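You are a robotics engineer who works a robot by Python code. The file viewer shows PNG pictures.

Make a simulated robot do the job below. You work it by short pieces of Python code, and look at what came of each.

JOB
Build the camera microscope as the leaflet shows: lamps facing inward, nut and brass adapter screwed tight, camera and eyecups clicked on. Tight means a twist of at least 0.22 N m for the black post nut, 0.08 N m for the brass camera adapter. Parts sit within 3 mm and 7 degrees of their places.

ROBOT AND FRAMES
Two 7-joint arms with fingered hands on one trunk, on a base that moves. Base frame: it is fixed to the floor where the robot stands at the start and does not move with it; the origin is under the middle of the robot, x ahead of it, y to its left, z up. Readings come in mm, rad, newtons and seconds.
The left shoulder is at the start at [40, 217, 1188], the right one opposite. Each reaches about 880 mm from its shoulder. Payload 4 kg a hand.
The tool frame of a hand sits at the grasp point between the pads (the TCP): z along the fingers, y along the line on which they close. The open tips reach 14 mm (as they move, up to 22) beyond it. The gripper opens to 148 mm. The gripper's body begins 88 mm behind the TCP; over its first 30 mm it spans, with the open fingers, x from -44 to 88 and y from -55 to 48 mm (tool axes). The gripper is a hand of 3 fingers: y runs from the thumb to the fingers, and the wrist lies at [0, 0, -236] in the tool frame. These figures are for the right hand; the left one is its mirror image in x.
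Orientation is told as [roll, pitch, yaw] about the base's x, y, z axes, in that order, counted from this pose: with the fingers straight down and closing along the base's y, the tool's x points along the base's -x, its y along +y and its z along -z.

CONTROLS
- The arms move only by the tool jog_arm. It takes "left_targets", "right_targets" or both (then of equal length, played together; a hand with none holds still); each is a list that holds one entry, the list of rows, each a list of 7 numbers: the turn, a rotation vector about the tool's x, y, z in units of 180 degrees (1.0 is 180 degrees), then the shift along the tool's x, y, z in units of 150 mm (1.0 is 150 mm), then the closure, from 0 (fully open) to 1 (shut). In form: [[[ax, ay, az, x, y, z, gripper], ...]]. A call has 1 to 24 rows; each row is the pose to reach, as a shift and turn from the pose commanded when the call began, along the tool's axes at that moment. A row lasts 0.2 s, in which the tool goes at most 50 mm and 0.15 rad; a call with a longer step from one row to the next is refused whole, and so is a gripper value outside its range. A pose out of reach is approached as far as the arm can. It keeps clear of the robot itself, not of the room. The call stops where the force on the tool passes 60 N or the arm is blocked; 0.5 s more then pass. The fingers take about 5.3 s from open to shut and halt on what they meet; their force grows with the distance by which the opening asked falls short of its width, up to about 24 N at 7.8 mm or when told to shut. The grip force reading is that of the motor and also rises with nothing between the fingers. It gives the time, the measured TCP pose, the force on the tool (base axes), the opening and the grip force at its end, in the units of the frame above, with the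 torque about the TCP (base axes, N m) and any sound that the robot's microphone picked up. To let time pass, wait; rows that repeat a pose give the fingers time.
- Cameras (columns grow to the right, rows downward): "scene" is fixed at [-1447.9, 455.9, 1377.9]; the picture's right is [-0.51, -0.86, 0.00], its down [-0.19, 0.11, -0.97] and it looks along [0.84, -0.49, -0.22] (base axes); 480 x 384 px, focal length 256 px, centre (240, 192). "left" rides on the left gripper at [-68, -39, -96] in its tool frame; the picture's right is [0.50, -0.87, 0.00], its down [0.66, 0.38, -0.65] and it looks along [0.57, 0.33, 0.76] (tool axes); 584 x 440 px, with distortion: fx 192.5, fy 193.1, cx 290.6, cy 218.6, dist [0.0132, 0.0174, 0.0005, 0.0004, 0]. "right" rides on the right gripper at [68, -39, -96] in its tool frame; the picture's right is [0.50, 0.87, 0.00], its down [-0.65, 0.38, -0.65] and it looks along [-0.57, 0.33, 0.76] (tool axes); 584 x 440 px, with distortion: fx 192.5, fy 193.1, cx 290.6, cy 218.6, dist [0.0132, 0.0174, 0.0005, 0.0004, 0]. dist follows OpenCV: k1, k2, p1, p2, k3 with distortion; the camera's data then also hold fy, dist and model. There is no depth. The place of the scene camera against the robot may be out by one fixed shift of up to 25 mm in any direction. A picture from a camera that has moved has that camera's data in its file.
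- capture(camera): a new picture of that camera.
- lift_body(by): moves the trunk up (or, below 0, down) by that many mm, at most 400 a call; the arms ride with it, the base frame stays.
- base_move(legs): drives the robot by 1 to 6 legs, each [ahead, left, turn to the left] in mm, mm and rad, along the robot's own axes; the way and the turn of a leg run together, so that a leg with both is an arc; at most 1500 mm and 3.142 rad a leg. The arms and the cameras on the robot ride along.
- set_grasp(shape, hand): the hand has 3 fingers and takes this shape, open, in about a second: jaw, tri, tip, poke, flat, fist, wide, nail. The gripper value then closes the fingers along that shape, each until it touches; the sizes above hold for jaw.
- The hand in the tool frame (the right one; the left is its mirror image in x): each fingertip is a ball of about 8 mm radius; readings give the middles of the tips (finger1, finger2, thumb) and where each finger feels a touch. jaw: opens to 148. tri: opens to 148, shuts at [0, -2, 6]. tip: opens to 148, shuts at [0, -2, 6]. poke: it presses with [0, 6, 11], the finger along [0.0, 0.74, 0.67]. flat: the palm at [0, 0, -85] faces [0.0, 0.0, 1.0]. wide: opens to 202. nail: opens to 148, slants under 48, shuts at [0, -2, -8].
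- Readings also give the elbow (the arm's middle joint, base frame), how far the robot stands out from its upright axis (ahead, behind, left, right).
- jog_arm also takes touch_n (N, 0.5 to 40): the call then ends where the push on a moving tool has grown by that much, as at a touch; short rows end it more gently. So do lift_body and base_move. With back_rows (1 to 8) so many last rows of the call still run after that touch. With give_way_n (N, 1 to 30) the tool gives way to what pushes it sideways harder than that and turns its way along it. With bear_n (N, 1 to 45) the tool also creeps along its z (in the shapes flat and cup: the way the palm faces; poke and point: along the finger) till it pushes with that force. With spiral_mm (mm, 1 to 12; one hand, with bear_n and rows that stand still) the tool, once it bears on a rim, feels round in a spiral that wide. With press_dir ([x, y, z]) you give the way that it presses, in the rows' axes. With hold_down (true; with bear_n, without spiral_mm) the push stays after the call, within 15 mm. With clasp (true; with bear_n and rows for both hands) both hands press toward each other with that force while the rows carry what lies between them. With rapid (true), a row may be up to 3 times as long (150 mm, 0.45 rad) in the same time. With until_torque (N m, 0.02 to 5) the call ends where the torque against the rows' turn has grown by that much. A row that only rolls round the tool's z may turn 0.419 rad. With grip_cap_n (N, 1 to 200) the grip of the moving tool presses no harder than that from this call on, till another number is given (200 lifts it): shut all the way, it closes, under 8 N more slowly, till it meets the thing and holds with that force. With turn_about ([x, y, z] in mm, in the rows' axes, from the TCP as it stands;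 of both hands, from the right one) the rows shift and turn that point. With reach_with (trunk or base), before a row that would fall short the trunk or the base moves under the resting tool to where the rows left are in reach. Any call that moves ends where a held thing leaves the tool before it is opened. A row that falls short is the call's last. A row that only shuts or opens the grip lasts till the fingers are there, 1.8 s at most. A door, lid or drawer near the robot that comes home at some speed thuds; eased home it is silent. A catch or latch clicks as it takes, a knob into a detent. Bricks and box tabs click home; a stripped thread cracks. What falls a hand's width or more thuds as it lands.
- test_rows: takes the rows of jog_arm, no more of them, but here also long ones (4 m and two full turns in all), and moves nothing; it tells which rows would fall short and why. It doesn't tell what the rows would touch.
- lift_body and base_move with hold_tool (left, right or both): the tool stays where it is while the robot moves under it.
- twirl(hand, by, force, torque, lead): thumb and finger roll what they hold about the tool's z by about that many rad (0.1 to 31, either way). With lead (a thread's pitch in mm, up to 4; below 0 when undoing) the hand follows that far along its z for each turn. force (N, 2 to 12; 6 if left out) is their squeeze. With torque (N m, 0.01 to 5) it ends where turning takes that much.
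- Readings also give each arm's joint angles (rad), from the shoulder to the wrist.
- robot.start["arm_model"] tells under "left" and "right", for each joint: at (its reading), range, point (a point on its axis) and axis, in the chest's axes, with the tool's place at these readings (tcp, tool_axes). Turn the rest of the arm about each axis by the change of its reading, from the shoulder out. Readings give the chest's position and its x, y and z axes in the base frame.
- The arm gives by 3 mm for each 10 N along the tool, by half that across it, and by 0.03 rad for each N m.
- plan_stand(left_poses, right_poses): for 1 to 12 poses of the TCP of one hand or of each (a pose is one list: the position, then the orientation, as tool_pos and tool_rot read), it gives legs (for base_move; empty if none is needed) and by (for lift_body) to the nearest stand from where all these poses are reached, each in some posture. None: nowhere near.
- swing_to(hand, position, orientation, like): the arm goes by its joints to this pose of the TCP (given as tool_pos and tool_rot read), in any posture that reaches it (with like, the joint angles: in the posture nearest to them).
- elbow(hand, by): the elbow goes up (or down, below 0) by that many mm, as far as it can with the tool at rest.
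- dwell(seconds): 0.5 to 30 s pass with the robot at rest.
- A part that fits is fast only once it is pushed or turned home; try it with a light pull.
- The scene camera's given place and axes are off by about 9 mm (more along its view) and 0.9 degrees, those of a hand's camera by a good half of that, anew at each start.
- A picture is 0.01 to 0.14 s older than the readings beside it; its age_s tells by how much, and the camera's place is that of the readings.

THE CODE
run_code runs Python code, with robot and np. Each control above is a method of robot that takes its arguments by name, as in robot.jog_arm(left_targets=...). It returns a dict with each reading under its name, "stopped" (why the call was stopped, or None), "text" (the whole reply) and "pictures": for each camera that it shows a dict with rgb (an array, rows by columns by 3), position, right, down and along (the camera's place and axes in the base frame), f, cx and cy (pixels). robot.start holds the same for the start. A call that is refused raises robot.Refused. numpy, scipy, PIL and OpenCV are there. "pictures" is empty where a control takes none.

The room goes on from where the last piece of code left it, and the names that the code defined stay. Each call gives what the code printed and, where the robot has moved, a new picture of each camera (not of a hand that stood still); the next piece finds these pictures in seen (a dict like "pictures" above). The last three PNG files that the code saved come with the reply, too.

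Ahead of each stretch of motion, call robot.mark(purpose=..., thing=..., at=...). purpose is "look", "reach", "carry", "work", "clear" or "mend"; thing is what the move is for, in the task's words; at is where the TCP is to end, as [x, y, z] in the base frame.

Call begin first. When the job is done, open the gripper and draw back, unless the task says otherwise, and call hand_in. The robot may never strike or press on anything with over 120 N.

Request:
begin()

```text
The code runs in /workdir/runs/start0.
t: 0.0
left_tool_pos: [406.1, 423.5, 1023.8]
left_tool_rot: [0.0, 0.003, 0.001]
left_ft_force: [0.0, -0.5, 0.4]
left_torque: [0.03, 0.0, 0.03]
left_grip_width: 147.8
left_finger_force: 0.1
left_shape: jaw
left_fingertips: [[-71.6, 40.2, 6.0], [71.3, 41.0, 6.8], [-0.4, -82.4, 6.0]]
left_joint angles: [1.426, 1.283, -1.14, 1.934, -2.388, 2.358, -1.799]
left_elbow: [173.3, 557.3, 1183.1]
right_tool_pos: [452.4, -2.9, 1130.8]
right_tool_rot: [0.0, 0.003, 0.0]
right_ft_force: [0.5, 0.1, 0.0]
right_torque: [0.01, -0.03, -0.02]
right_grip_width: 147.9
right_finger_force: 0.1
right_shape: jaw
right_fingertips: [[71.1, 41.1, 5.5], [-71.2, 41.6, 5.7], [0.6, -82.6, 6.3]]
right_joint angles: [2.002, 0.234, -1.587, 1.607, -1.815, 2.005, 2.292]
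right_elbow: [370.6, -271.2, 1337.6]
trunk travel left (down, up): [-358.0, 147.0]
robot x, y, heading: [-2.1, 0.8, -0.001]
stands out: [535.0, 276.0, 633.0, 327.0]
chest position: [4.2, 3.7, 1186.9]
chest axes: [[1.0, 0.0, -0.0041], [0.0, 1.0, -0.0018], [0.0041, 0.0018, 1.0]]
at 0 s; pictures: scene, right, left
```

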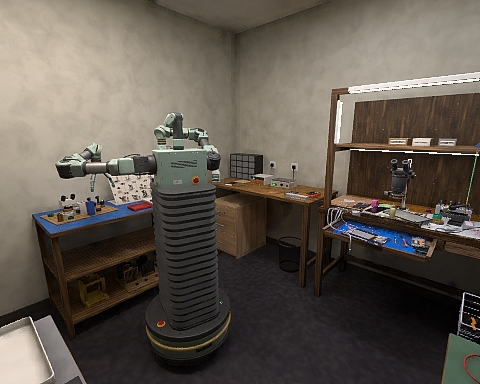

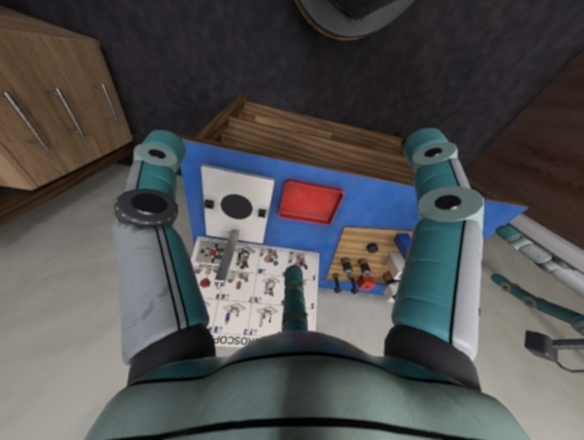

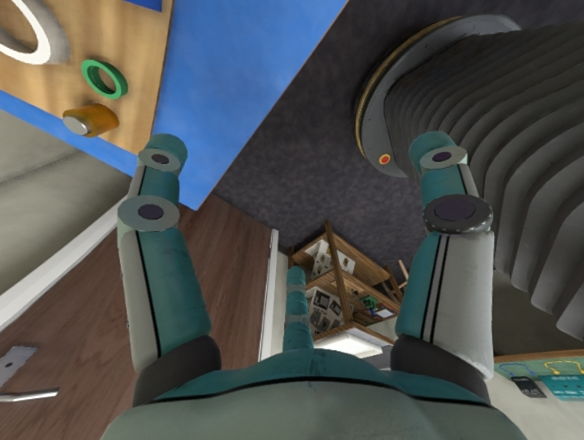

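```python
import numpy as np, cv2, json
from PIL import Image
print(robot.start.keys())
for k,v in robot.start.items():
    if k not in('pictures','text'): print(k, v)
for c,p in robot.start['pictures'].items():
    print(c,{k:v for k,v in p.items() if k!='rgb'}, p['rgb'].shape)
def save(name,img,s=1):
    im=Image.fromarray(np.ascontiguousarray(img).astype(np.uint8))
    if s!=1: im=im.resize((int(im.width*s),int(im.height*s)),Image.LANCZOS)
    im.save(name)
P=robot.start['pictures']
save('a.png',P['scene']['rgb'][130:260,20:200],6)
save('b.png',P['right']['rgb'][130:360,160:440][::-1,::-1],4)
```

```text
dict_keys(['stopped', 'text', 't', 'left_tool_pos', 'left_tool_rot', 'left_ft_force', 'left_torque', 'left_grip_width', 'left_finger_force', 'left_shape', 'left_fingertips', 'left_joint angles', 'left_elbow', 'right_tool_pos', 'right_tool_rot', 'right_ft_force', 'right_torque', 'right_grip_width', 'right_finger_force', 'right_shape', 'right_fingertips', 'right_joint angles', 'right_elbow', 'trunk travel left (down, up)', 'robot x, y, heading', 'stands out', 'chest position', 'chest axes', 'pictures', 'arm_model'])
stopped None
t 0.0
left_tool_pos [406.1, 423.5, 1023.8]
left_tool_rot [0.0, 0.003, 0.001]
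left_ft_force [0.0, -0.5, 0.4]
left_torque [0.03, 0.0, 0.03]
left_grip_width 147.8
left_finger_force 0.1
left_shape jaw
left_fingertips [[-71.6, 40.2, 6.0], [71.3, 41.0, 6.8], [-0.4, -82.4, 6.0]]
left_joint angles [1.426, 1.283, -1.14, 1.934, -2.388, 2.358, -1.799]
left_elbow [173.3, 557.3, 1183.1]
right_tool_pos [452.4, -2.9, 1130.8]
right_tool_rot [0.0, 0.003, 0.0]
right_ft_force [0.5, 0.1, 0.0]
right_torque [0.01, -0.03, -0.02]
right_grip_width 147.9
right_finger_force 0.1
right_shape jaw
right_fingertips [[71.1, 41.1, 5.5], [-71.2, 41.6, 5.7], [0.6, -82.6, 6.3]]
right_joint angles [2.002, 0.234, -1.587, 1.607, -1.815, 2.005, 2.292]
right_elbow [370.6, -271.2, 1337.6]
trunk travel left (down, up) [-358.0, 147.0]
robot x, y, heading [-2.1, 0.8, -0.001]
stands out [535.0, 276.0, 633.0, 327.0]
chest position [4.2, 3.7, 1186.9]
chest axes [[1.0, 0.0, -0.0041], [0.0, 1.0, -0.0018], [0.0041, 0.0018, 1.0]]
arm_model {'left': {'at': [1.42593, 1.28229, -1.14005, 1.93417, -2.38796, 2.35864, -1.79978], 'range': [[-1.15192, 2.96706], [-0.40143, 2.56563], [-2.56563, 2.56563], [0.03491, 2.51327], [-2.86234, 2.86234], [-2.86234, 2.86234], [-3.00197, 3.00197]], 'point': [[35.1, 144.2, 1.2], [35.1, 214.4, 1.4], [66.0, 319.4, -2.8], [165.7, 556.8, -3.8], [251.1, 529.1, 23.5], [394.8, 419.0, 77.4], [395.2, 419.2, 22.4]], 'axis': [[0.0, -1.0, -0.0018], [0.1403, -0.0018, 0.9901], [-0.2817, -0.9587, 0.0382], [0.2688, -0.117, -0.9561], [-0.7608, 0.5829, -0.2852], [-0.2002, 0.8419, 0.5011], [-0.0073, -0.0028, 1.0]], 'slides': [False, False, False, False, False, False, False], 'tcp': [396.5, 419.7, -158.3], 'tool_axes': [[-1.0, 0.0, -0.0073], [0.0, 1.0, 0.0028], [0.0073, 0.0028, -1.0]]}, 'right': {'at': [2.00259, 0.23405, -1.58703, 1.60815, -1.81462, 2.00521, 2.29092], 'range': [[-1.15192, 2.96706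], [-0.40143, 2.56563], [-2.56563, 2.56563], [0.03491, 2.51327], [-2.86234, 2.86234], [-2.86234, 2.86234], [-3.00197, 3.00197]], 'point': [[35.1, -148.6, 0.7], [35.1, -218.7, 0.6], [131.8, -244.2, 45.5], [363.7, -274.5, 153.0], [406.8, -193.2, 171.6], [441.6, -8.0, 184.7], [441.9, -7.8, 129.7]], 'axis': [[0.0, -1.0, -0.0018], [0.4222, 0.0017, -0.9065], [0.8818, -0.2326, 0.4103], [-0.4187, 0.0142, 0.908], [0.184, 0.9805, 0.0696], [-0.5677, 0.6523, -0.5023], [0.007, 0.0029, -1.0]], 'slides': [False, False, False, False, False, False, False], 'tcp': [443.2, -7.3, -51.0], 'tool_axes': [[-1.0, -0.0002, -0.007], [-0.0002, 1.0, 0.0029], [0.007, 0.0029, -1.0]]}}
scene {'position': array([-1447.9,   455.9,  1377.9]), 'right': array([-0.5052, -0.863 ,  0.    ]), 'down': array([-0.1927,  0.1128, -0.9747]), 'along': array([ 0.8412, -0.4924, -0.2233]), 'f': 255.9, 'cx': 240.0, 'cy': 192.0, 'age_s': 0.098} (384, 480, 3)
right {'position': array([ 383.3,  -42. , 1225.9]), 'right': array([-5.001e-01,  8.660e-01, -8.000e-04]), 'down': array([0.6562, 0.3795, 0.6521]), 'along': array([ 0.565 ,  0.3255, -0.7581]), 'f': 192.5, 'cx': 290.6, 'cy': 218.6, 'fy': 193.1, 'dist': array([0.0132, 0.0174, 0.0005, 0.0004, 0.    ]), 'model': 'radial', 'age_s': 0.036} (440, 584, 3)
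left {'position': array([ 473.2,  383.9, 1120.2]), 'right': array([-4.995e-01, -8.663e-01, -2.000e-04]), 'down': array([-0.656 ,  0.3781,  0.6533]), 'along': array([-0.5659,  0.3265, -0.7571]), 'f': 192.5, 'cx': 290.6, 'cy': 218.6, 'fy': 193.1, 'dist': array([0.0132, 0.0174, 0.0005, 0.0004, 0.    ]), 'model': 'radial', 'age_s': 0.025} (440, 584, 3)
at 0 s; pictures: a.png, b.png
```

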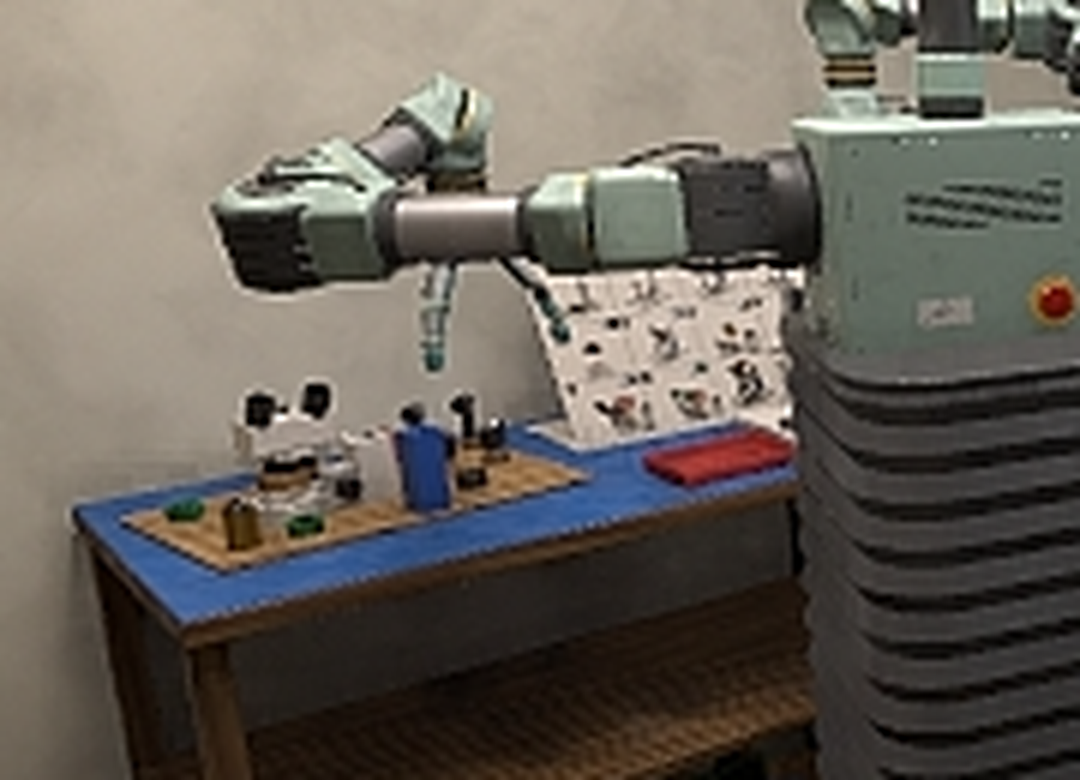

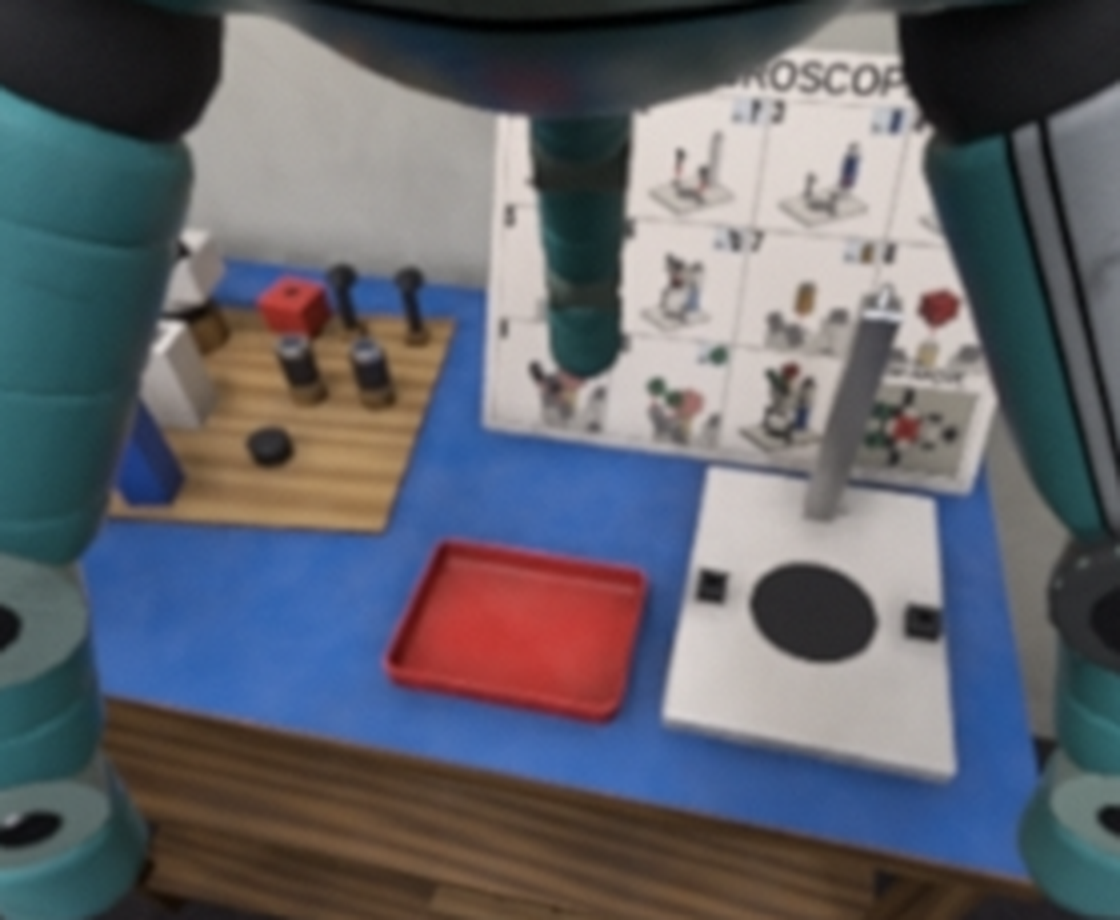

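```python
from scipy.spatial.transform import Rotation as Rot, Slerp
import time, pickle
np.set_printoptions(precision=3,suppress=True,linewidth=150)
R0=np.diag([-1.,1,-1])
def rpy2R(r): return Rot.from_euler('xyz',r).as_matrix()@R0
def R2rpy(R): return Rot.from_matrix(R@R0.T).as_euler('xyz')
def Kd(p):
    K=np.array([[p['f'],0,p['cx']],[0,p.get('fy',p['f']),p['cy']],[0,0,1.]])
    return K,np.array(p.get('dist',np.zeros(5)),float)
def camR(p): return np.stack([p['right'],p['down'],p['along']],1)
def ray(p,uv):
    K,d=Kd(p)
    n=cv2.undistortPointsIter(np.array([[uv]],float),K,d,None,None,(3,100,1e-9))[0,0]
    v=camR(p)@np.array([n[0],n[1],1.]); return np.array(p['position'],float),v/np.linalg.norm(v)
def onz(p,uv,z):
    o,v=ray(p,uv); return o+v*(z-o[2])/v[2]
def proj(p,X):
    X=np.atleast_2d(np.array(X,float)); K,d=Kd(p)
    c=(X-p['position'])@camR(p)
    x=c[:,0]/c[:,2]; y=c[:,1]/c[:,2]; r2=x*x+y*y
    k=1+d[0]*r2+d[1]*r2*r2+d[4]*r2**3
    xd=x*k+2*d[2]*x*y+d[3]*(r2+2*x*x); yd=y*k+d[2]*(r2+2*y*y)+2*d[3]*x*y
    uv=np.stack([K[0,0]*xd+K[0,2],K[1,1]*yd+K[1,2]],1); uv[c[:,2]<=1]=-1e4
    return uv
def tri(obs):
    A=np.zeros((3,3));b=np.zeros(3);rs=[]
    for p,uv in obs:
        o,v=ray(p,uv);M=np.eye(3)-np.outer(v,v);A+=M;b+=M@o;rs.append((o,M))
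    X=np.linalg.solve(A,b); return X,[round(float(np.linalg.norm(M@(X-o))),1) for o,M in rs]
def crop(name,p,x0,y0,x1,y1,s=6,step=10,pts=None,gam=1.0):
    img=p['rgb'][y0:y1,x0:x1]
    if gam!=1: img=(255*(img/255.)**gam).astype(np.uint8)
    im=cv2.resize(img,None,fx=s,fy=s,interpolation=cv2.INTER_CUBIC)
    for x in range(-(-x0//step)*step,x1,step):
        X=int((x-x0+.5)*s); cv2.line(im,(X,0),(X,8),(255,255,0),1); cv2.putText(im,str(x),(X-12,20),0,.38,(255,255,0),1)
        for y in range(-(-y0//step)*step,y1,step):
            cv2.circle(im,(X,int((y-y0+.5)*s)),1,(255,255,0),-1)
    for y in range(-(-y0//step)*step,y1,step):
        Y=int((y-y0+.5)*s); cv2.line(im,(0,Y),(8,Y),(255,255,0),1); cv2.putText(im,str(y),(10,Y+4),0,.38,(255,255,0),1)
    if pts is not None:
        for u,v in proj(p,pts):
            if abs(u)<5000 and abs(v)<5000: cv2.circle(im,(int((u-x0+.5)*s),int((v-y0+.5)*s)),1,(255,0,255),-1)
    if name: save(name,im)
    return im
S=P['scene'];Rr=P['right'];Ll=P['left']
def rb(x,y): return (440-0.5-x/4,360-0.5-y/4)
def sa(x,y): return (20+x/6-.5,130+y/6-.5)
print('board near right',tri([(S,sa(590,479)),(Rr,rb(385,532))]))
print('table near left',tri([(S,sa(183,625)),(Rr,(528,207)),(Ll,(197,210))]))
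print('table near left',tri([(Rr,(528,207)),(Ll,(197,210))]))
print('nut',tri([(S,sa(470,476)),(Rr,rb(270,445))]))
print('brass',tri([(S,sa(240,503)),(Ll,(75,124))]))
print('leaflet bl',tri([(S,sa(582,447)),(Rr,rb(485,428))]))
```

```text
board near right (array([654.144, 305.637, 801.453]), [10.3, 10.3])
table near left (array([349.82 , 700.302, 787.219]), [13.8, 8.5, 6.1])
table near left (array([348.581, 696.05 , 781.672]), [2.4, 2.4])
nut (array([673.673, 438.544, 818.141]), [11.8, 11.8])
brass (array([543.649, 661.877, 857.882]), [8.9, 8.9])
leaflet bl (array([783.876, 302.646, 811.856]), [10.3, 10.3])
at 0 s; pictures: none, as the robot has not moved
```

```python
def ortho(p,z,x0,x1,y0,y1,s=1.5,grid=50):
    xs=np.arange(x1,x0,-1/s); ys=np.arange(y1,y0,-1/s)
    X,Y=np.meshgrid(xs,ys,indexing='ij')
    uv=proj(p,np.stack([X.ravel(),Y.ravel(),np.full(X.size,z)],1)).reshape(X.shape+(2,)).astype(np.float32)
    im=cv2.remap(p['rgb'],uv[...,0],uv[...,1],cv2.INTER_CUBIC)
    if grid:
      for x in np.arange(np.ceil(x0/grid)*grid,x1,grid):
        r=int((x1-x)*s); cv2.putText(im,str(int(x)),(0,r+4),0,.4,(255,255,0),1)
        for y in np.arange(np.ceil(y0/grid)*grid,y1,grid):
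            cv2.circle(im,(int((y1-y)*s),r),1,(255,255,0),-1)
      for y in np.arange(np.ceil(y0/grid)*grid,y1,grid):
        cv2.putText(im,str(int(y)),(int((y1-y)*s)-12,12),0,.4,(255,255,0),1)
    return im
save('a.png',ortho(Rr,790,250,1100,-300,900,1))
save('b.png',ortho(Ll,790,250,1100,-300,900,1))
save('c.png',ortho(S,790,250,1100,-300,900,1))
```

```text
at 0 s; pictures: a.png, b.png, c.png
```

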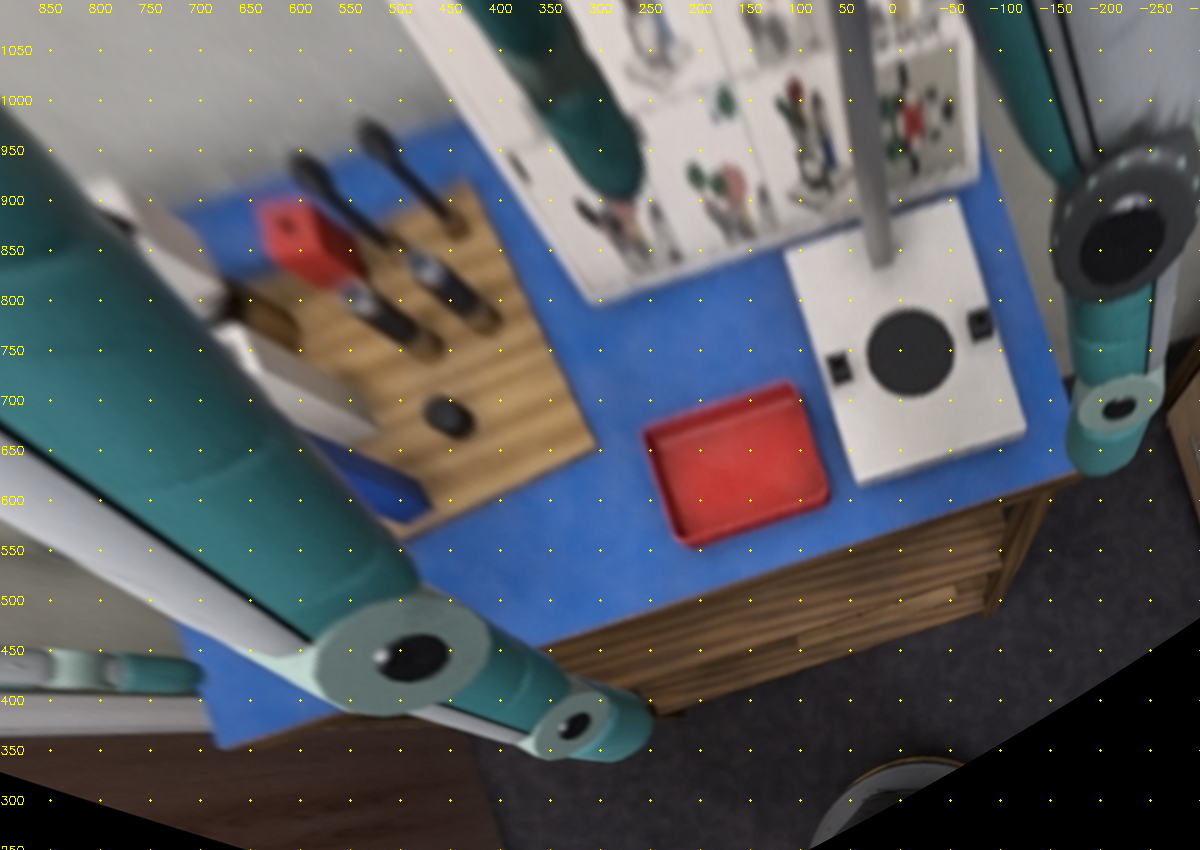

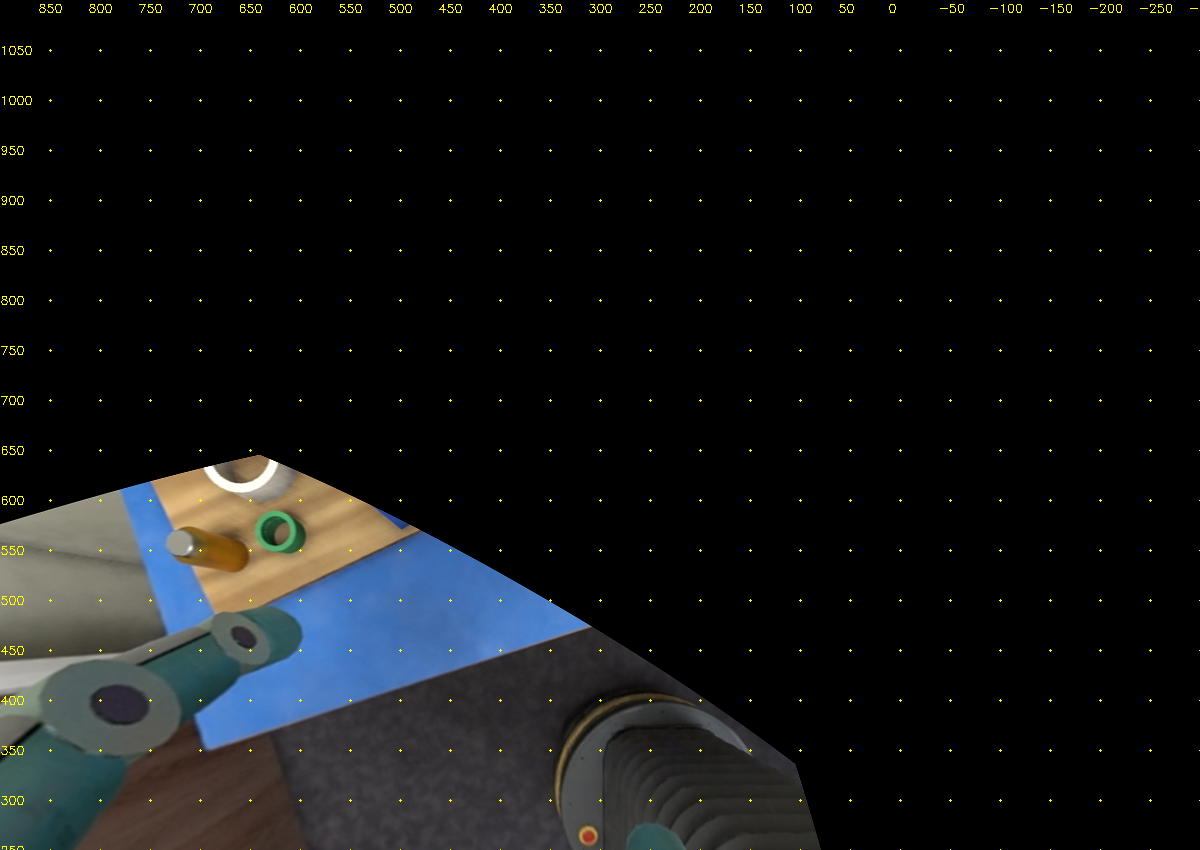

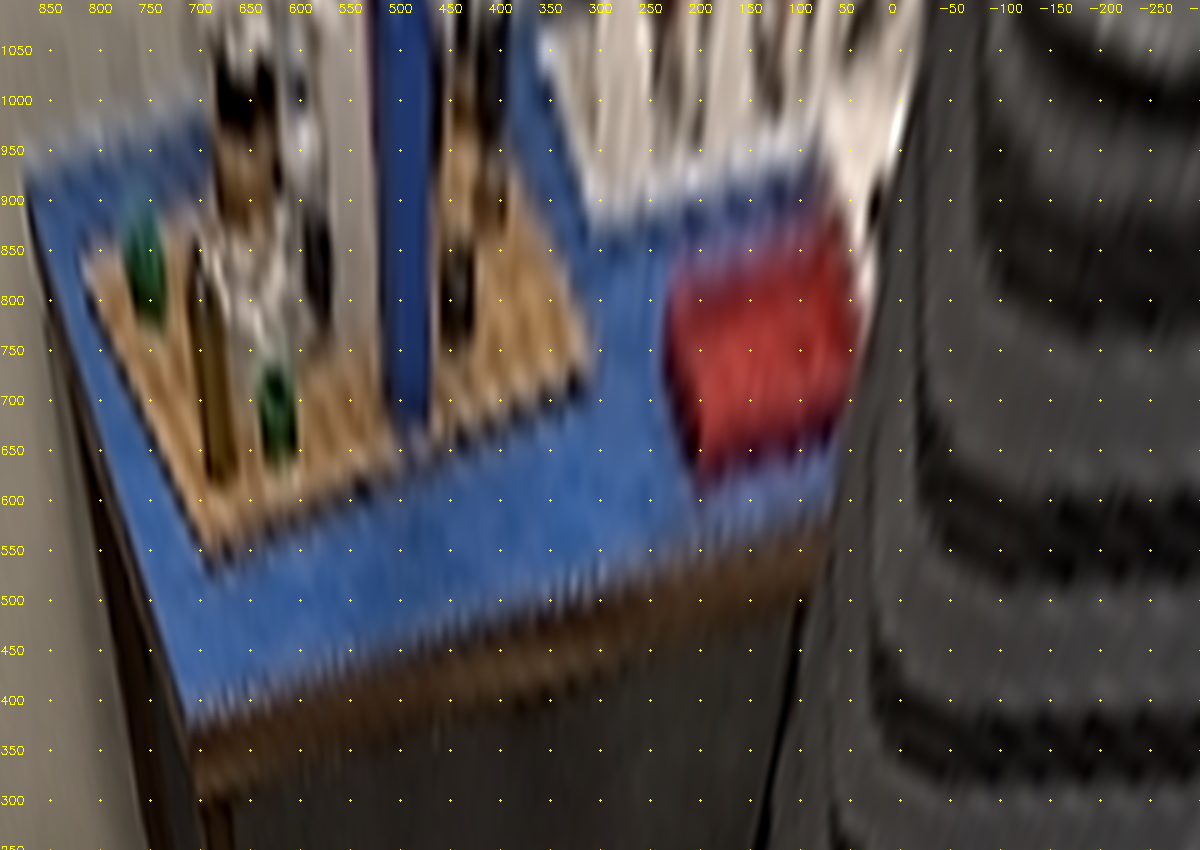

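```python
TH=np.radians(17.7)
def Rz(a): return Rot.from_euler('z',a).as_matrix()
def Ry(a): return Rot.from_euler('y',a).as_matrix()
def Rx(a): return Rot.from_euler('x',a).as_matrix()
def W(n,t,z): return Rz(TH)@np.array([n,t,z],float)
def T(X): return Rz(-TH)@np.array(X,float)
rad=np.radians; deg=np.degrees
last=dict(robot.start)
grip={'left':0.,'right':0.}
def upd(r):
    for k,v in r.items():
        if k!='pictures': last[k]=v
    return r
def pose(h): return np.array(last[h+'_tool_pos'],float),rpy2R(last[h+'_tool_rot'])
def show(r=None,hs=('left','right')):
    r=r or last
    print('t',r.get('t'),'stopped:',r.get('stopped'))
    for h in hs:
        p,R=pose(h)
        print(' ',h,'W',p,'T',T(p).round(1),'rpy',deg(last[h+'_tool_rot']).round(1),'F',last[h+'_ft_force'],'Tq',last[h+'_torque'],'w',last[h+'_grip_width'],'gf',last[h+'_finger_force'])
    known=set(robot.start.keys())
    for k,v in r.items():
        if k not in known: print('  ',k,':',v)
def path(p0,Ra,wps,v=40,w=0.13,n=None,blend=0.0,ease=True):
    # wps: list of (p,R); returns list of poses with bounded steps and rounded corners
    ps=[np.array(p0,float)]+[np.array(a[0],float) for a in wps]; Rs=[Ra]+[a[1] for a in wps]
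    d=[max(np.linalg.norm(ps[i+1]-ps[i])/v,Rot.from_matrix(Rs[i].T@Rs[i+1]).magnitude()/w,1e-6) for i in range(len(wps))]
    s=np.r_[0,np.cumsum(d)]; L=s[-1]
    N=n or (int(np.ceil(L+(1 if ease and L>1 else 0))))
    wt=np.ones(N)
    if ease and N>=3: wt[0]=wt[-1]=.5
    u=np.cumsum(wt)/wt.sum()*L; u[-1]=L
    sl=Slerp(s,Rot.from_matrix(Rs)); ps=np.array(ps)
    f=lambda x: np.array([np.interp(x,s,ps[:,k]) for k in range(3)])
    out=[]
    for x in u:
        b=min(blend,x,L-x)
        q=np.mean([f(x+e) for e in np.linspace(-b,b,7)],0)
        out.append((q,sl(min(x,L)).as_matrix()))
    return out
def torows(p0,Ra,poses,g):
    if np.isscalar(g): g=[g]*len(poses)
    return [[*(Rot.from_matrix(Ra.T@R).as_rotvec()/np.pi),*(Ra.T@(p-p0)/150),float(gg)] for (p,R),gg in zip(poses,g)]
def fl(rows): return [[[float(x) for x in r] for r in rows]]
def go(left=None,right=None,gl=None,gr=None,v=40,w=0.13,blend=1.0,test=False,hold=0,n=None,quiet=False,**kw):
    H={h:x for h,x in(('left',left),('right',right)) if x is not None}
    G={'left':gl,'right':gr}
    N=n or max(len(path(*pose(h),x,v,w)) for h,x in H.items())
    PS={h:path(*pose(h),x,v,w,n=N,blend=blend) for h,x in H.items()}
    for h in PS: PS[h]+= [PS[h][-1]]*hold
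    N+=hold
    ref={h:pose(h) for h in H}
    if test:
        idx=np.unique(np.linspace(0,N-1,min(N,24)).round().astype(int))
        r=robot.test_rows(**{h+'_targets':fl(torows(*ref[h],[PS[h][i] for i in idx],grip[h])) for h in H}); print(N,'rows:',r['text']); return r
    for h in H:
        if G[h] is not None: grip[h]=G[h]
    k=int(np.ceil(N/24)); m=int(np.ceil(N/k))
    for i in range(0,N,m):
        r=upd(robot.jog_arm(**{h+'_targets':fl(torows(*ref[h],PS[h][i:i+m],grip[h])) for h in H},**kw))
        ref={h:PS[h][min(i+m,N)-1] for h in H}
        if r['stopped']: break
    if not quiet: show(r,tuple(H))
    return r
def drive(n,t,hd=None,**kw):
    x,y,a=last['robot x, y, heading']; hd=TH if hd is None else hd
    d=W(n,t,0)-np.array([x,y,0]); da=hd-a
    l=Rz(-a-da/2)@d/np.sinc(da/2/np.pi)
    r=upd(robot.base_move(legs=[[float(l[0]),float(l[1]),float(da)]],**kw))
    x,y,a=last['robot x, y, heading']; print('base T',T([x,y,0]).round(1),deg(a).round(2),r['stopped']); return r
def mark(purpose,thing,at): robot.mark(purpose=purpose,thing=thing,at=[float(x) for x in at])
AM=robot.start['arm_model']
def fk(h,q):
    m=AM[h]; R=np.eye(3); t=np.zeros(3); pts=[]
    for i in range(7):
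        a=np.array(m['axis'][i]);a/=np.linalg.norm(a);c=np.array(m['point'][i])
        pts.append(R@c+t)
        Ri=Rot.from_rotvec(a*(q[i]-m['at'][i])).as_matrix()
        t=t+R@(c-Ri@c); R=R@Ri
    return R@np.array(m['tcp'])+t,R@np.array(m['tool_axes']).T,np.array(pts)
for e in(0.035,0.2,0.3,0.4,0.6,0.8,1.0):
    q=list(AM['left']['at']);q[3]=e;_,_,pts=fk('left',q);print(e,np.linalg.norm(pts[5]-pts[1]))
for nm,uv,z in[('post foot',rb(820,512),802),('leaf bl',rb(485,428),788),('leaf br',rb(970,493),788),('lampA',rb(415,338),797),('lampB',rb(355,333),797),('sockL',rb(712,582),815),('sockR',rb(923,618),815)]:
    print(nm,T(onz(Rr,uv,z)))
pf=onz(Rr,rb(820,512),802);o,v=ray(Rr,rb(885,290));print('post top',T(o+v*np.linalg.norm((pf-o)[:2])/np.linalg.norm(v[:2])))
for uv in[rb(497,118),rb(490,300)]:
    o,v=ray(Rr,uv);o=T(o);v=T(v);print('left edge',o+v*(T(onz(Rr,rb(485,428),788))[1]-o[1])/v[1])
```

```text
0.035 644.0082142194459
0.2 645.898739785198
0.3 644.9447065431649
0.4 642.4081479199815
0.6 632.618389501056
0.8 616.6329562340627
1.0 594.6216362666446
post foot [ 796.617 -236.85   802.   ]
leaf bl [853.28  52.18 788.  ]
leaf br [ 858.861 -357.347  788.   ]
lampA [958.362 155.861 797.   ]
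lampB [953.534 216.279 797.   ]
sockL [ 698.62  -163.576  815.   ]
sockR [ 697.79  -303.551  815.   ]
post top [ 797.134 -233.938  985.778]
left edge [960.151  52.18  999.736]
left edge [901.294  52.18  883.656]
at 0 s; pictures: none, as the robot has not moved
```

```python
circ=lambda c,r,z,n=60:np.array([[c[0]+r*np.cos(a),c[1]+r*np.sin(a),z] for a in np.linspace(0,2*np.pi,n,endpoint=False)])
pts=np.vstack([circ((0,0),276,z) for z in(100,200)])
line=lambda a,b,n=30:np.linspace(a,b,n)
tb=np.vstack([line(W(543,-350,z),W(543,555,z)) for z in(0,788)])
crop('a.png',S,20,180,260,384,4,20,np.vstack([pts,tb]))
crop('b.png',Rr,160,0,480,200,3,20,np.vstack([pts,tb]))
for uv in[(197,210),(348,2)]: print(T(onz(Ll,uv,786)))
for uv in[(185,138),(412,185),(528,207)]: print(T(onz(Rr,uv,786)))
```

```text
[542.453 555.394 786.   ]
[544.216 150.508 786.   ]
[ 543.599 -353.507  786.   ]
[542.327 207.454 786.   ]
[542.716 546.795 786.   ]
at 0 s; pictures: a.png, b.png
```

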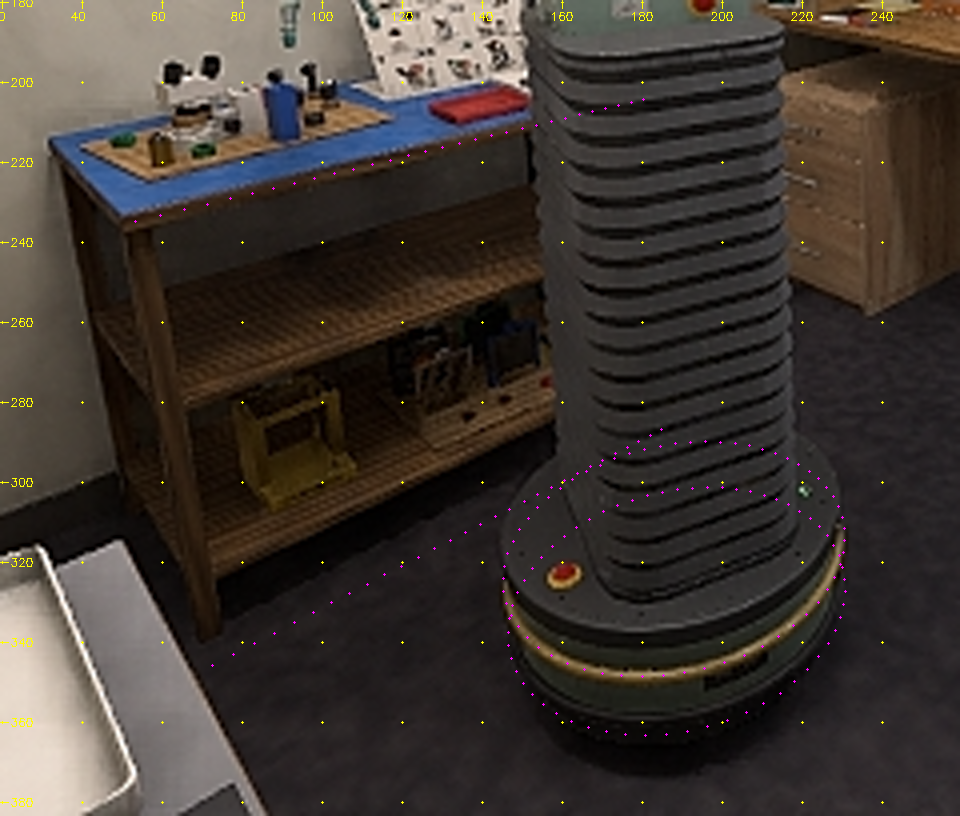

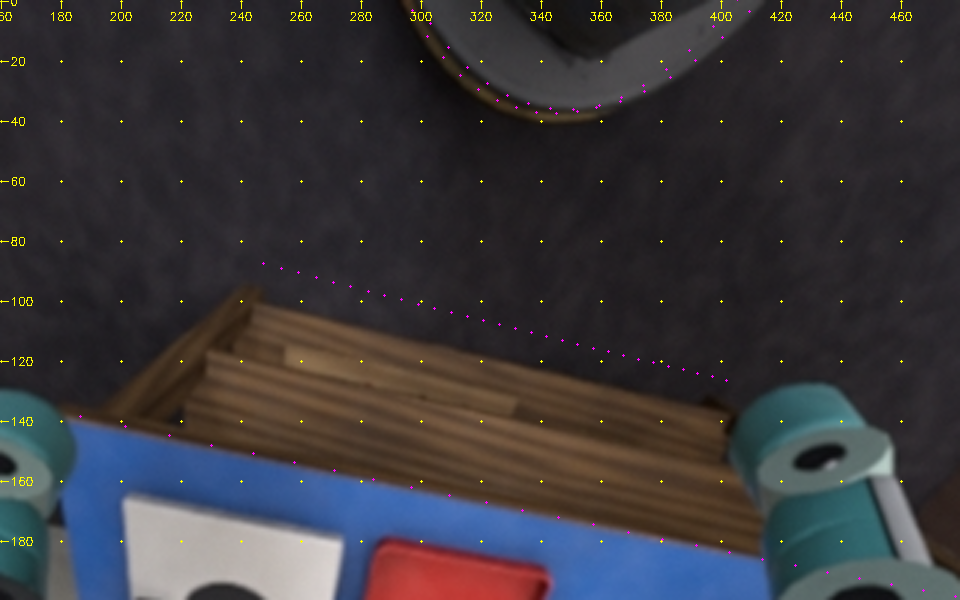

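```python
print(T(onz(Rr,(246,95),0)),T(onz(Rr,(398,132),0)),T(onz(S,(73,339),0)))
for z in(100,150,200): print(z,T(onz(Rr,(246,101),z)),T(onz(Rr,(400,139),z)),T(onz(S,(76,318),z)))
for z in(400,450,500): print(z,T(onz(Rr,(230,117),z)),T(onz(S,(66,277),z)))
```

```text
[ 578.548 -354.376    0.   ] [575.772 551.635  -0.   ] [608.684 534.695   0.   ]
100 [ 585.551 -336.773  100.   ] [588.738 526.317 100.   ] [675.976 484.505 100.   ]
150 [ 575.197 -328.769  150.   ] [578.242 495.992 150.   ] [600.981 499.765 150.   ]
200 [ 564.842 -320.766  200.   ] [567.745 465.667 200.   ] [525.986 515.025 200.   ]
400 [ 590.4   -346.062  400.   ] [739.414 490.011 400.   ]
450 [ 575.99  -334.589  450.   ] [638.168 509.672 450.   ]
500 [ 561.581 -323.116  500.   ] [536.923 529.332 500.   ]
at 0 s; pictures: none, as the robot has not moved
```

```python
mark('reach','lamps',W(676,393,1024))
r=drive(266,-30); show(r)
def RT(yaw,tilt=0,az=0):
    # yaw in bench frame (deg); fingers lean by tilt toward azimuth az (bench frame)
    return Rz(TH+rad(az))@Ry(-rad(tilt))@Rz(rad(yaw-az))@R0
Rlook=RT(-30,42)
camoff={'right':np.array([68,-39,-96.]),'left':np.array([-68,-39,-96.])}
pR=W(700,-112,1055)-Rlook@camoff['right']; print(T(pR))
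pL=W(860,225,1020); RL=RT(-35)
go(left=[(pL,RL)],right=[(pR,Rlook)],test=True)
```

```text
base T [270.2 -32.9   0. ] 17.99 None
t 3.1 stopped: None
  left W [ 520.1  579.  1023.7] T [ 671.5  393.5 1023.7] rpy [-0.2  0.  18. ] F [-0.4, 0.5, 0.1] Tq [-0.04, 0.02, 0.03] w 147.8 gf 0.0
  right W [ 695.5  187.3 1131.7] T [ 719.5  -33.  1131.7] rpy [ 0.   0.1 18.1] F [0.2, -0.6, -0.4] Tq [0.0, 0.01, 0.0] w 147.9 gf 0.0
[ 822.491 -112.225 1036.111]
8 rows: every row is in reach
left fingertips at the last pose, as now bent (base frame): [[830.0, 493.0, 1014.0], [694.0, 535.0, 1014.0], [726.0, 397.0, 1014.0]]
right fingertips at the last pose, as now bent (base frame): [[771.0, 202.0, 1005.0], [880.0, 162.0, 1087.0], [814.0, 67.0, 1005.0]]
at 3 s; pictures: scene, right, left
```

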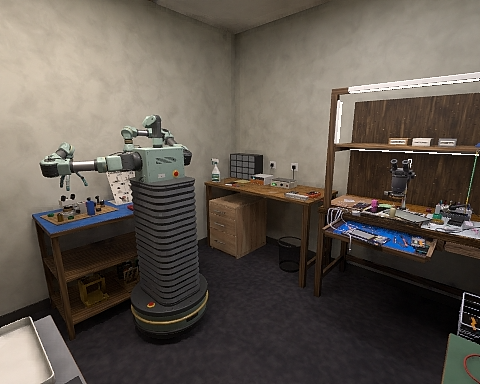

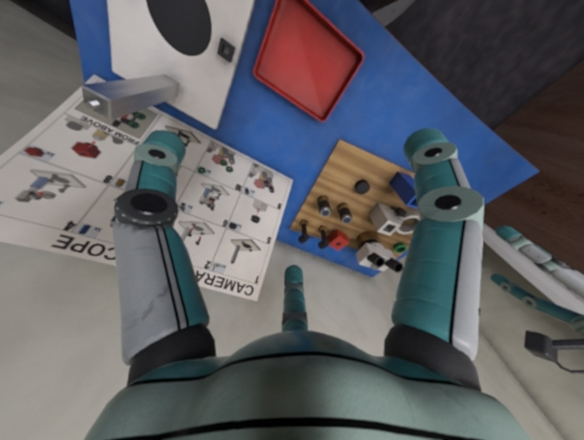

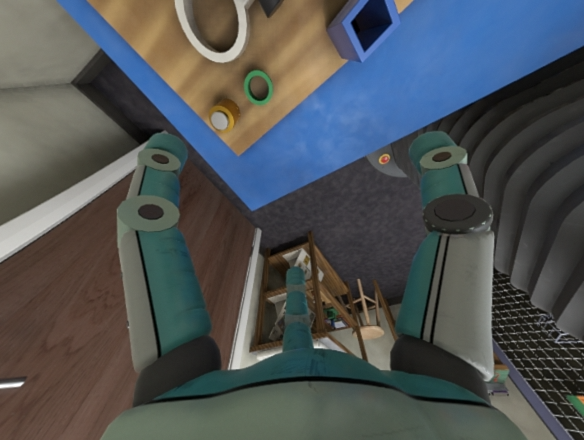

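```python
PIC={'R0':Rr,'L0':Ll}
def snap(h,name,n=6):
    ps=[robot.capture(camera=h)['pictures'][h] for i in range(n)]
    p=dict(ps[-1]); p['rgb']=np.mean([q['rgb'] for q in ps],0).round().astype(np.uint8)
    if h!='scene':
        p['tool']=pose(h); p['hand']=h; p['tips']=np.array(last[h+'_fingertips'])
    p['last']={k:v for k,v in last.items() if k not in('pictures','arm_model','text')}
    PIC[name]=p; return p
t0=time.time();a=robot.capture(camera='right');b=robot.capture(camera='right');print(time.time()-t0,a.keys(),a['text'])
print(np.std(a['pictures']['right']['rgb'].astype(float)-b['pictures']['right']['rgb']),a['pictures']['right']['position'],b['pictures']['right']['position'])
R1=snap('right','R1');L1=snap('left','L1')
crop('a.png',R1,0,60,300,310,4,20)
crop('b.png',R1,280,130,430,290,7,10)
X,e=tri([(Rr,rb(885,290)),(R1,(94,102))]);print(T(X),e)
X,e=tri([(Rr,rb(485,428)),(R1,(293,178))]);print(T(X),e)
```

```text
1.8995800018310547 dict_keys(['stopped', 'text', 'taken', 'pictures']) taken
1.183766446023076 [ 642.2  129.4 1226.9] [ 642.2  129.4 1226.9]
[ 798.323 -232.528  983.532] [2.2, 2.2]
[860.615  56.299 781.51 ] [1.0, 1.0]
at 3 s; pictures: a.png, b.png
```

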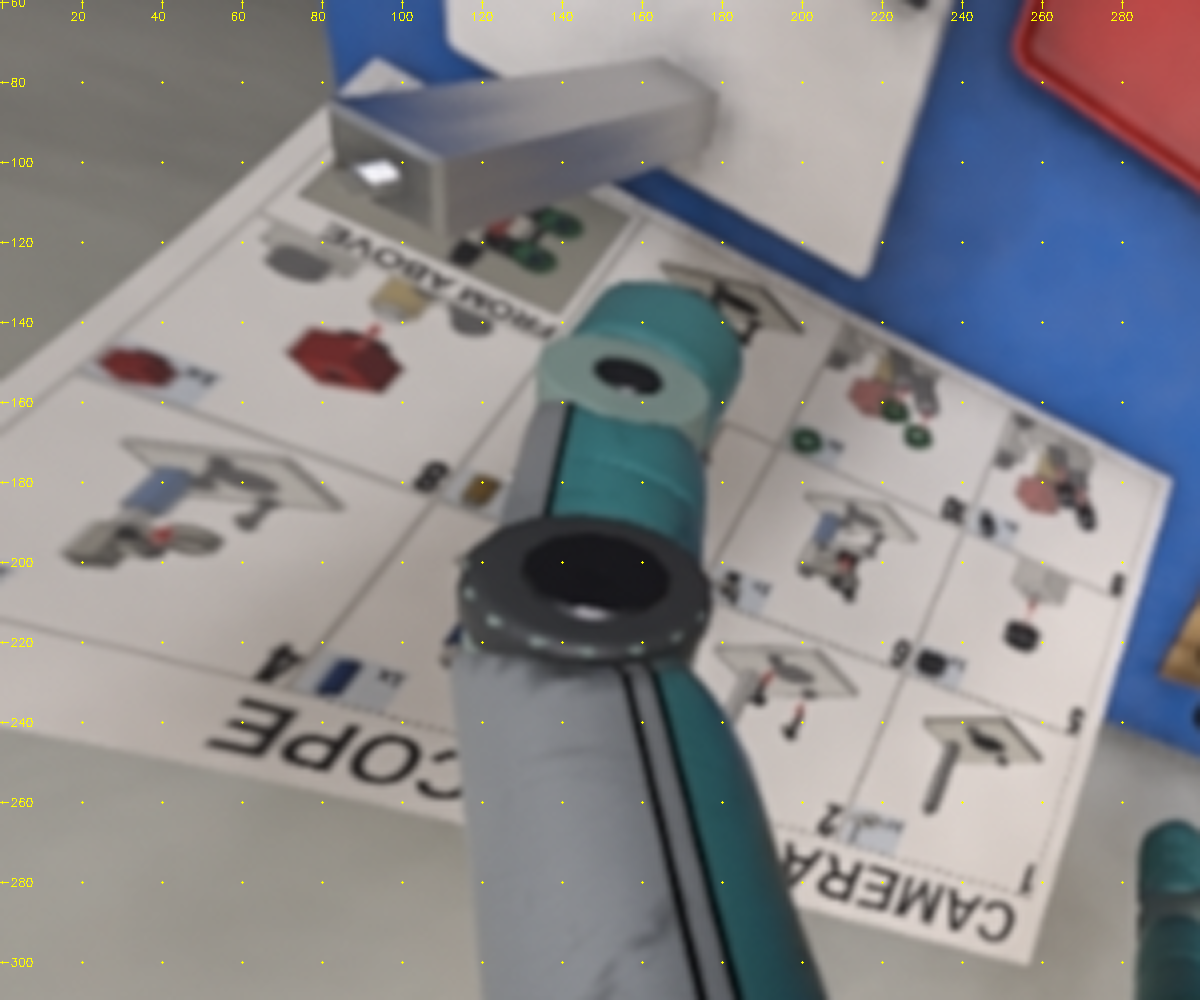

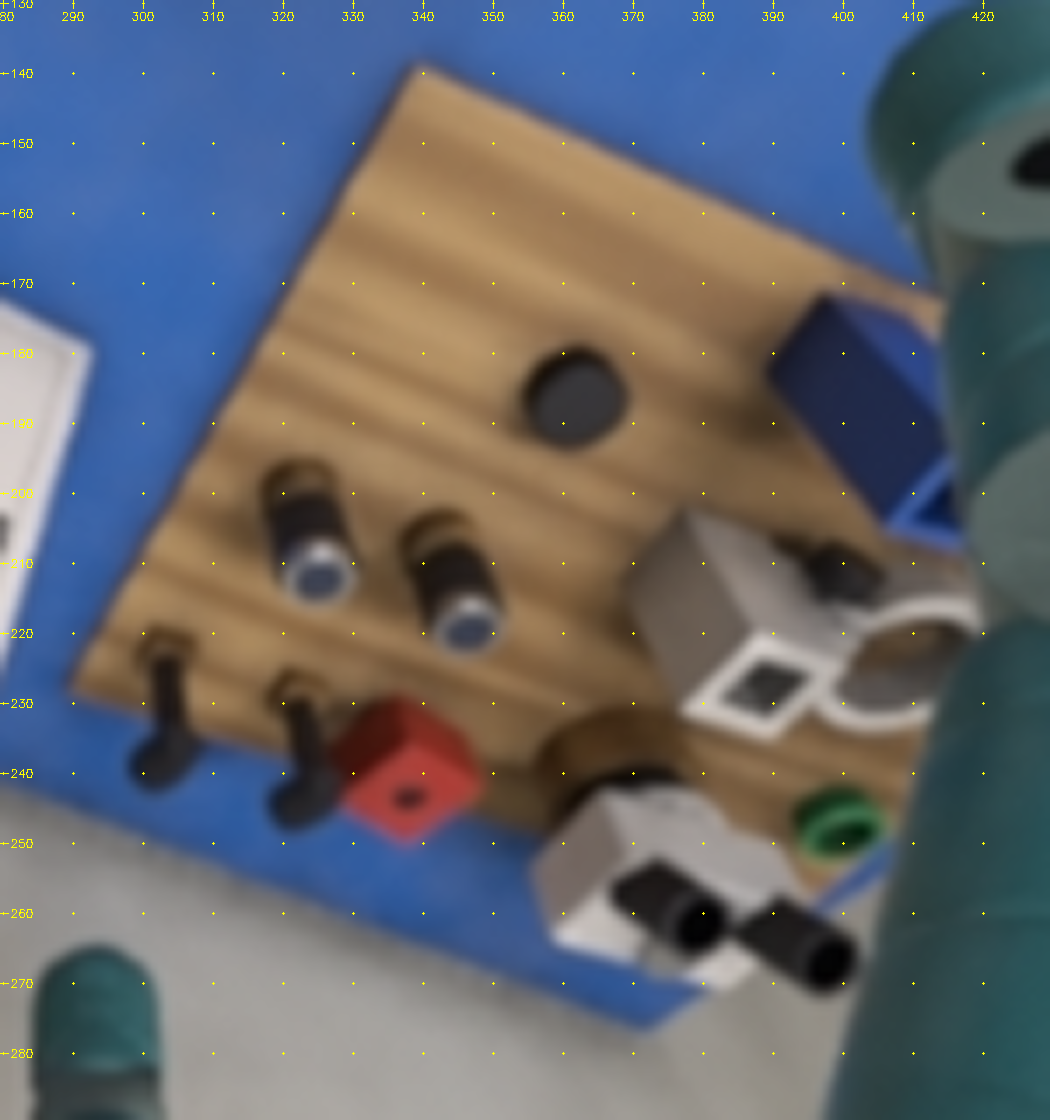

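```python
mark('look','leaflet',pR)
r=go(left=[(pL,RL)],right=[(pR,Rlook)],v=35,w=0.11)
R2=snap('right','R2');L2=snap('left','L2')
```

```text
t 6.4 stopped: None
  left W [ 751.5  474.9 1018.6] T [ 860.3  223.9 1018.6] rpy [ -0.1   0.4 -17.2] F [0.9, -0.2, -0.2] Tq [-0.02, 0.02, 0.01] w 147.8 gf 0.0
  right W [ 817.4  143.8 1039.9] T [ 822.4 -111.5 1039.9] rpy [ 23.  -34.6 -18.9] F [-0.4, -0.2, -0.7] Tq [0.0, -0.04, 0.01] w 147.9 gf 0.0
   right hand out of reach, approached as far as the arm can : row 10 (row 10: joint 5, 7 at its end (1 is at the shoulder); short by 3.0 mm and 0.017 rad)
   left joints allow a turn about the tool's z of : [0.873, -5.585]
   right joints allow a turn about the tool's z of : [0.0, -6.283]
at 6 s; pictures: scene, right, left
```

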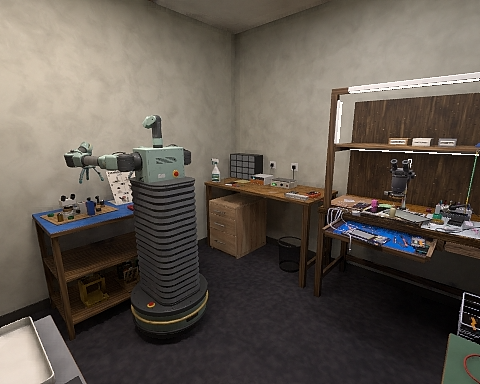

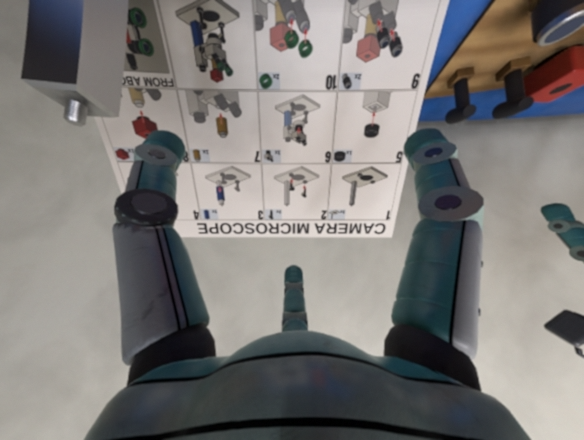

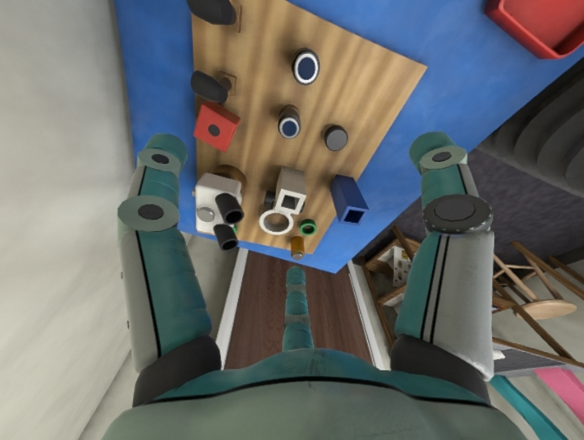

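```python
BL,e=tri([(Rr,rb(485,428)),(R1,(293,179))]);print(T(BL),e)
TL,e=tri([(R2,(393.5,237)),(R1,(256.5,300.5))]);print(T(TL),e)
BR,e=tri([(Rr,rb(970,493)),(R1,(94,74))]);print(T(BR),e)
def rect(p,O,ex,ey,w,h,s):
    U,V=np.meshgrid(np.arange(0,w,1/s),np.arange(0,h,1/s))
    X=O+U[...,None]*ex+V[...,None]*ey
    uv=proj(p,X.reshape(-1,3)).reshape(U.shape+(2,)).astype(np.float32)
    return cv2.remap(p['rgb'],uv[...,0],uv[...,1],cv2.INTER_LANCZOS4)
un=lambda v:np.array(v,float)/np.linalg.norm(v)
ex=un(BR-BL);ey=un(BL-TL)
def sharp(p,a=1.2,s=1.0):
    q=dict(p);f=p['rgb'].astype(float);q['rgb']=np.clip(f+a*(f-cv2.GaussianBlur(f,(0,0),s)),0,255).astype(np.uint8);return q
save('a.png',rect(sharp(R2),TL,ex,ey,420,350,3.4))
save('b.png',rect(sharp(R1),TL,ex,ey,420,350,3.4))
crop('c.png',sharp(L2,.7),170,0,390,270,5,20)
```

```text
[864.994  58.528 777.659] [1.4, 1.4]
[1008.872   57.026 1042.433] [1.5, 1.5]
[ 868.187 -359.974  778.74 ] [1.5, 1.5]
at 6 s; pictures: a.png, b.png, c.png
```

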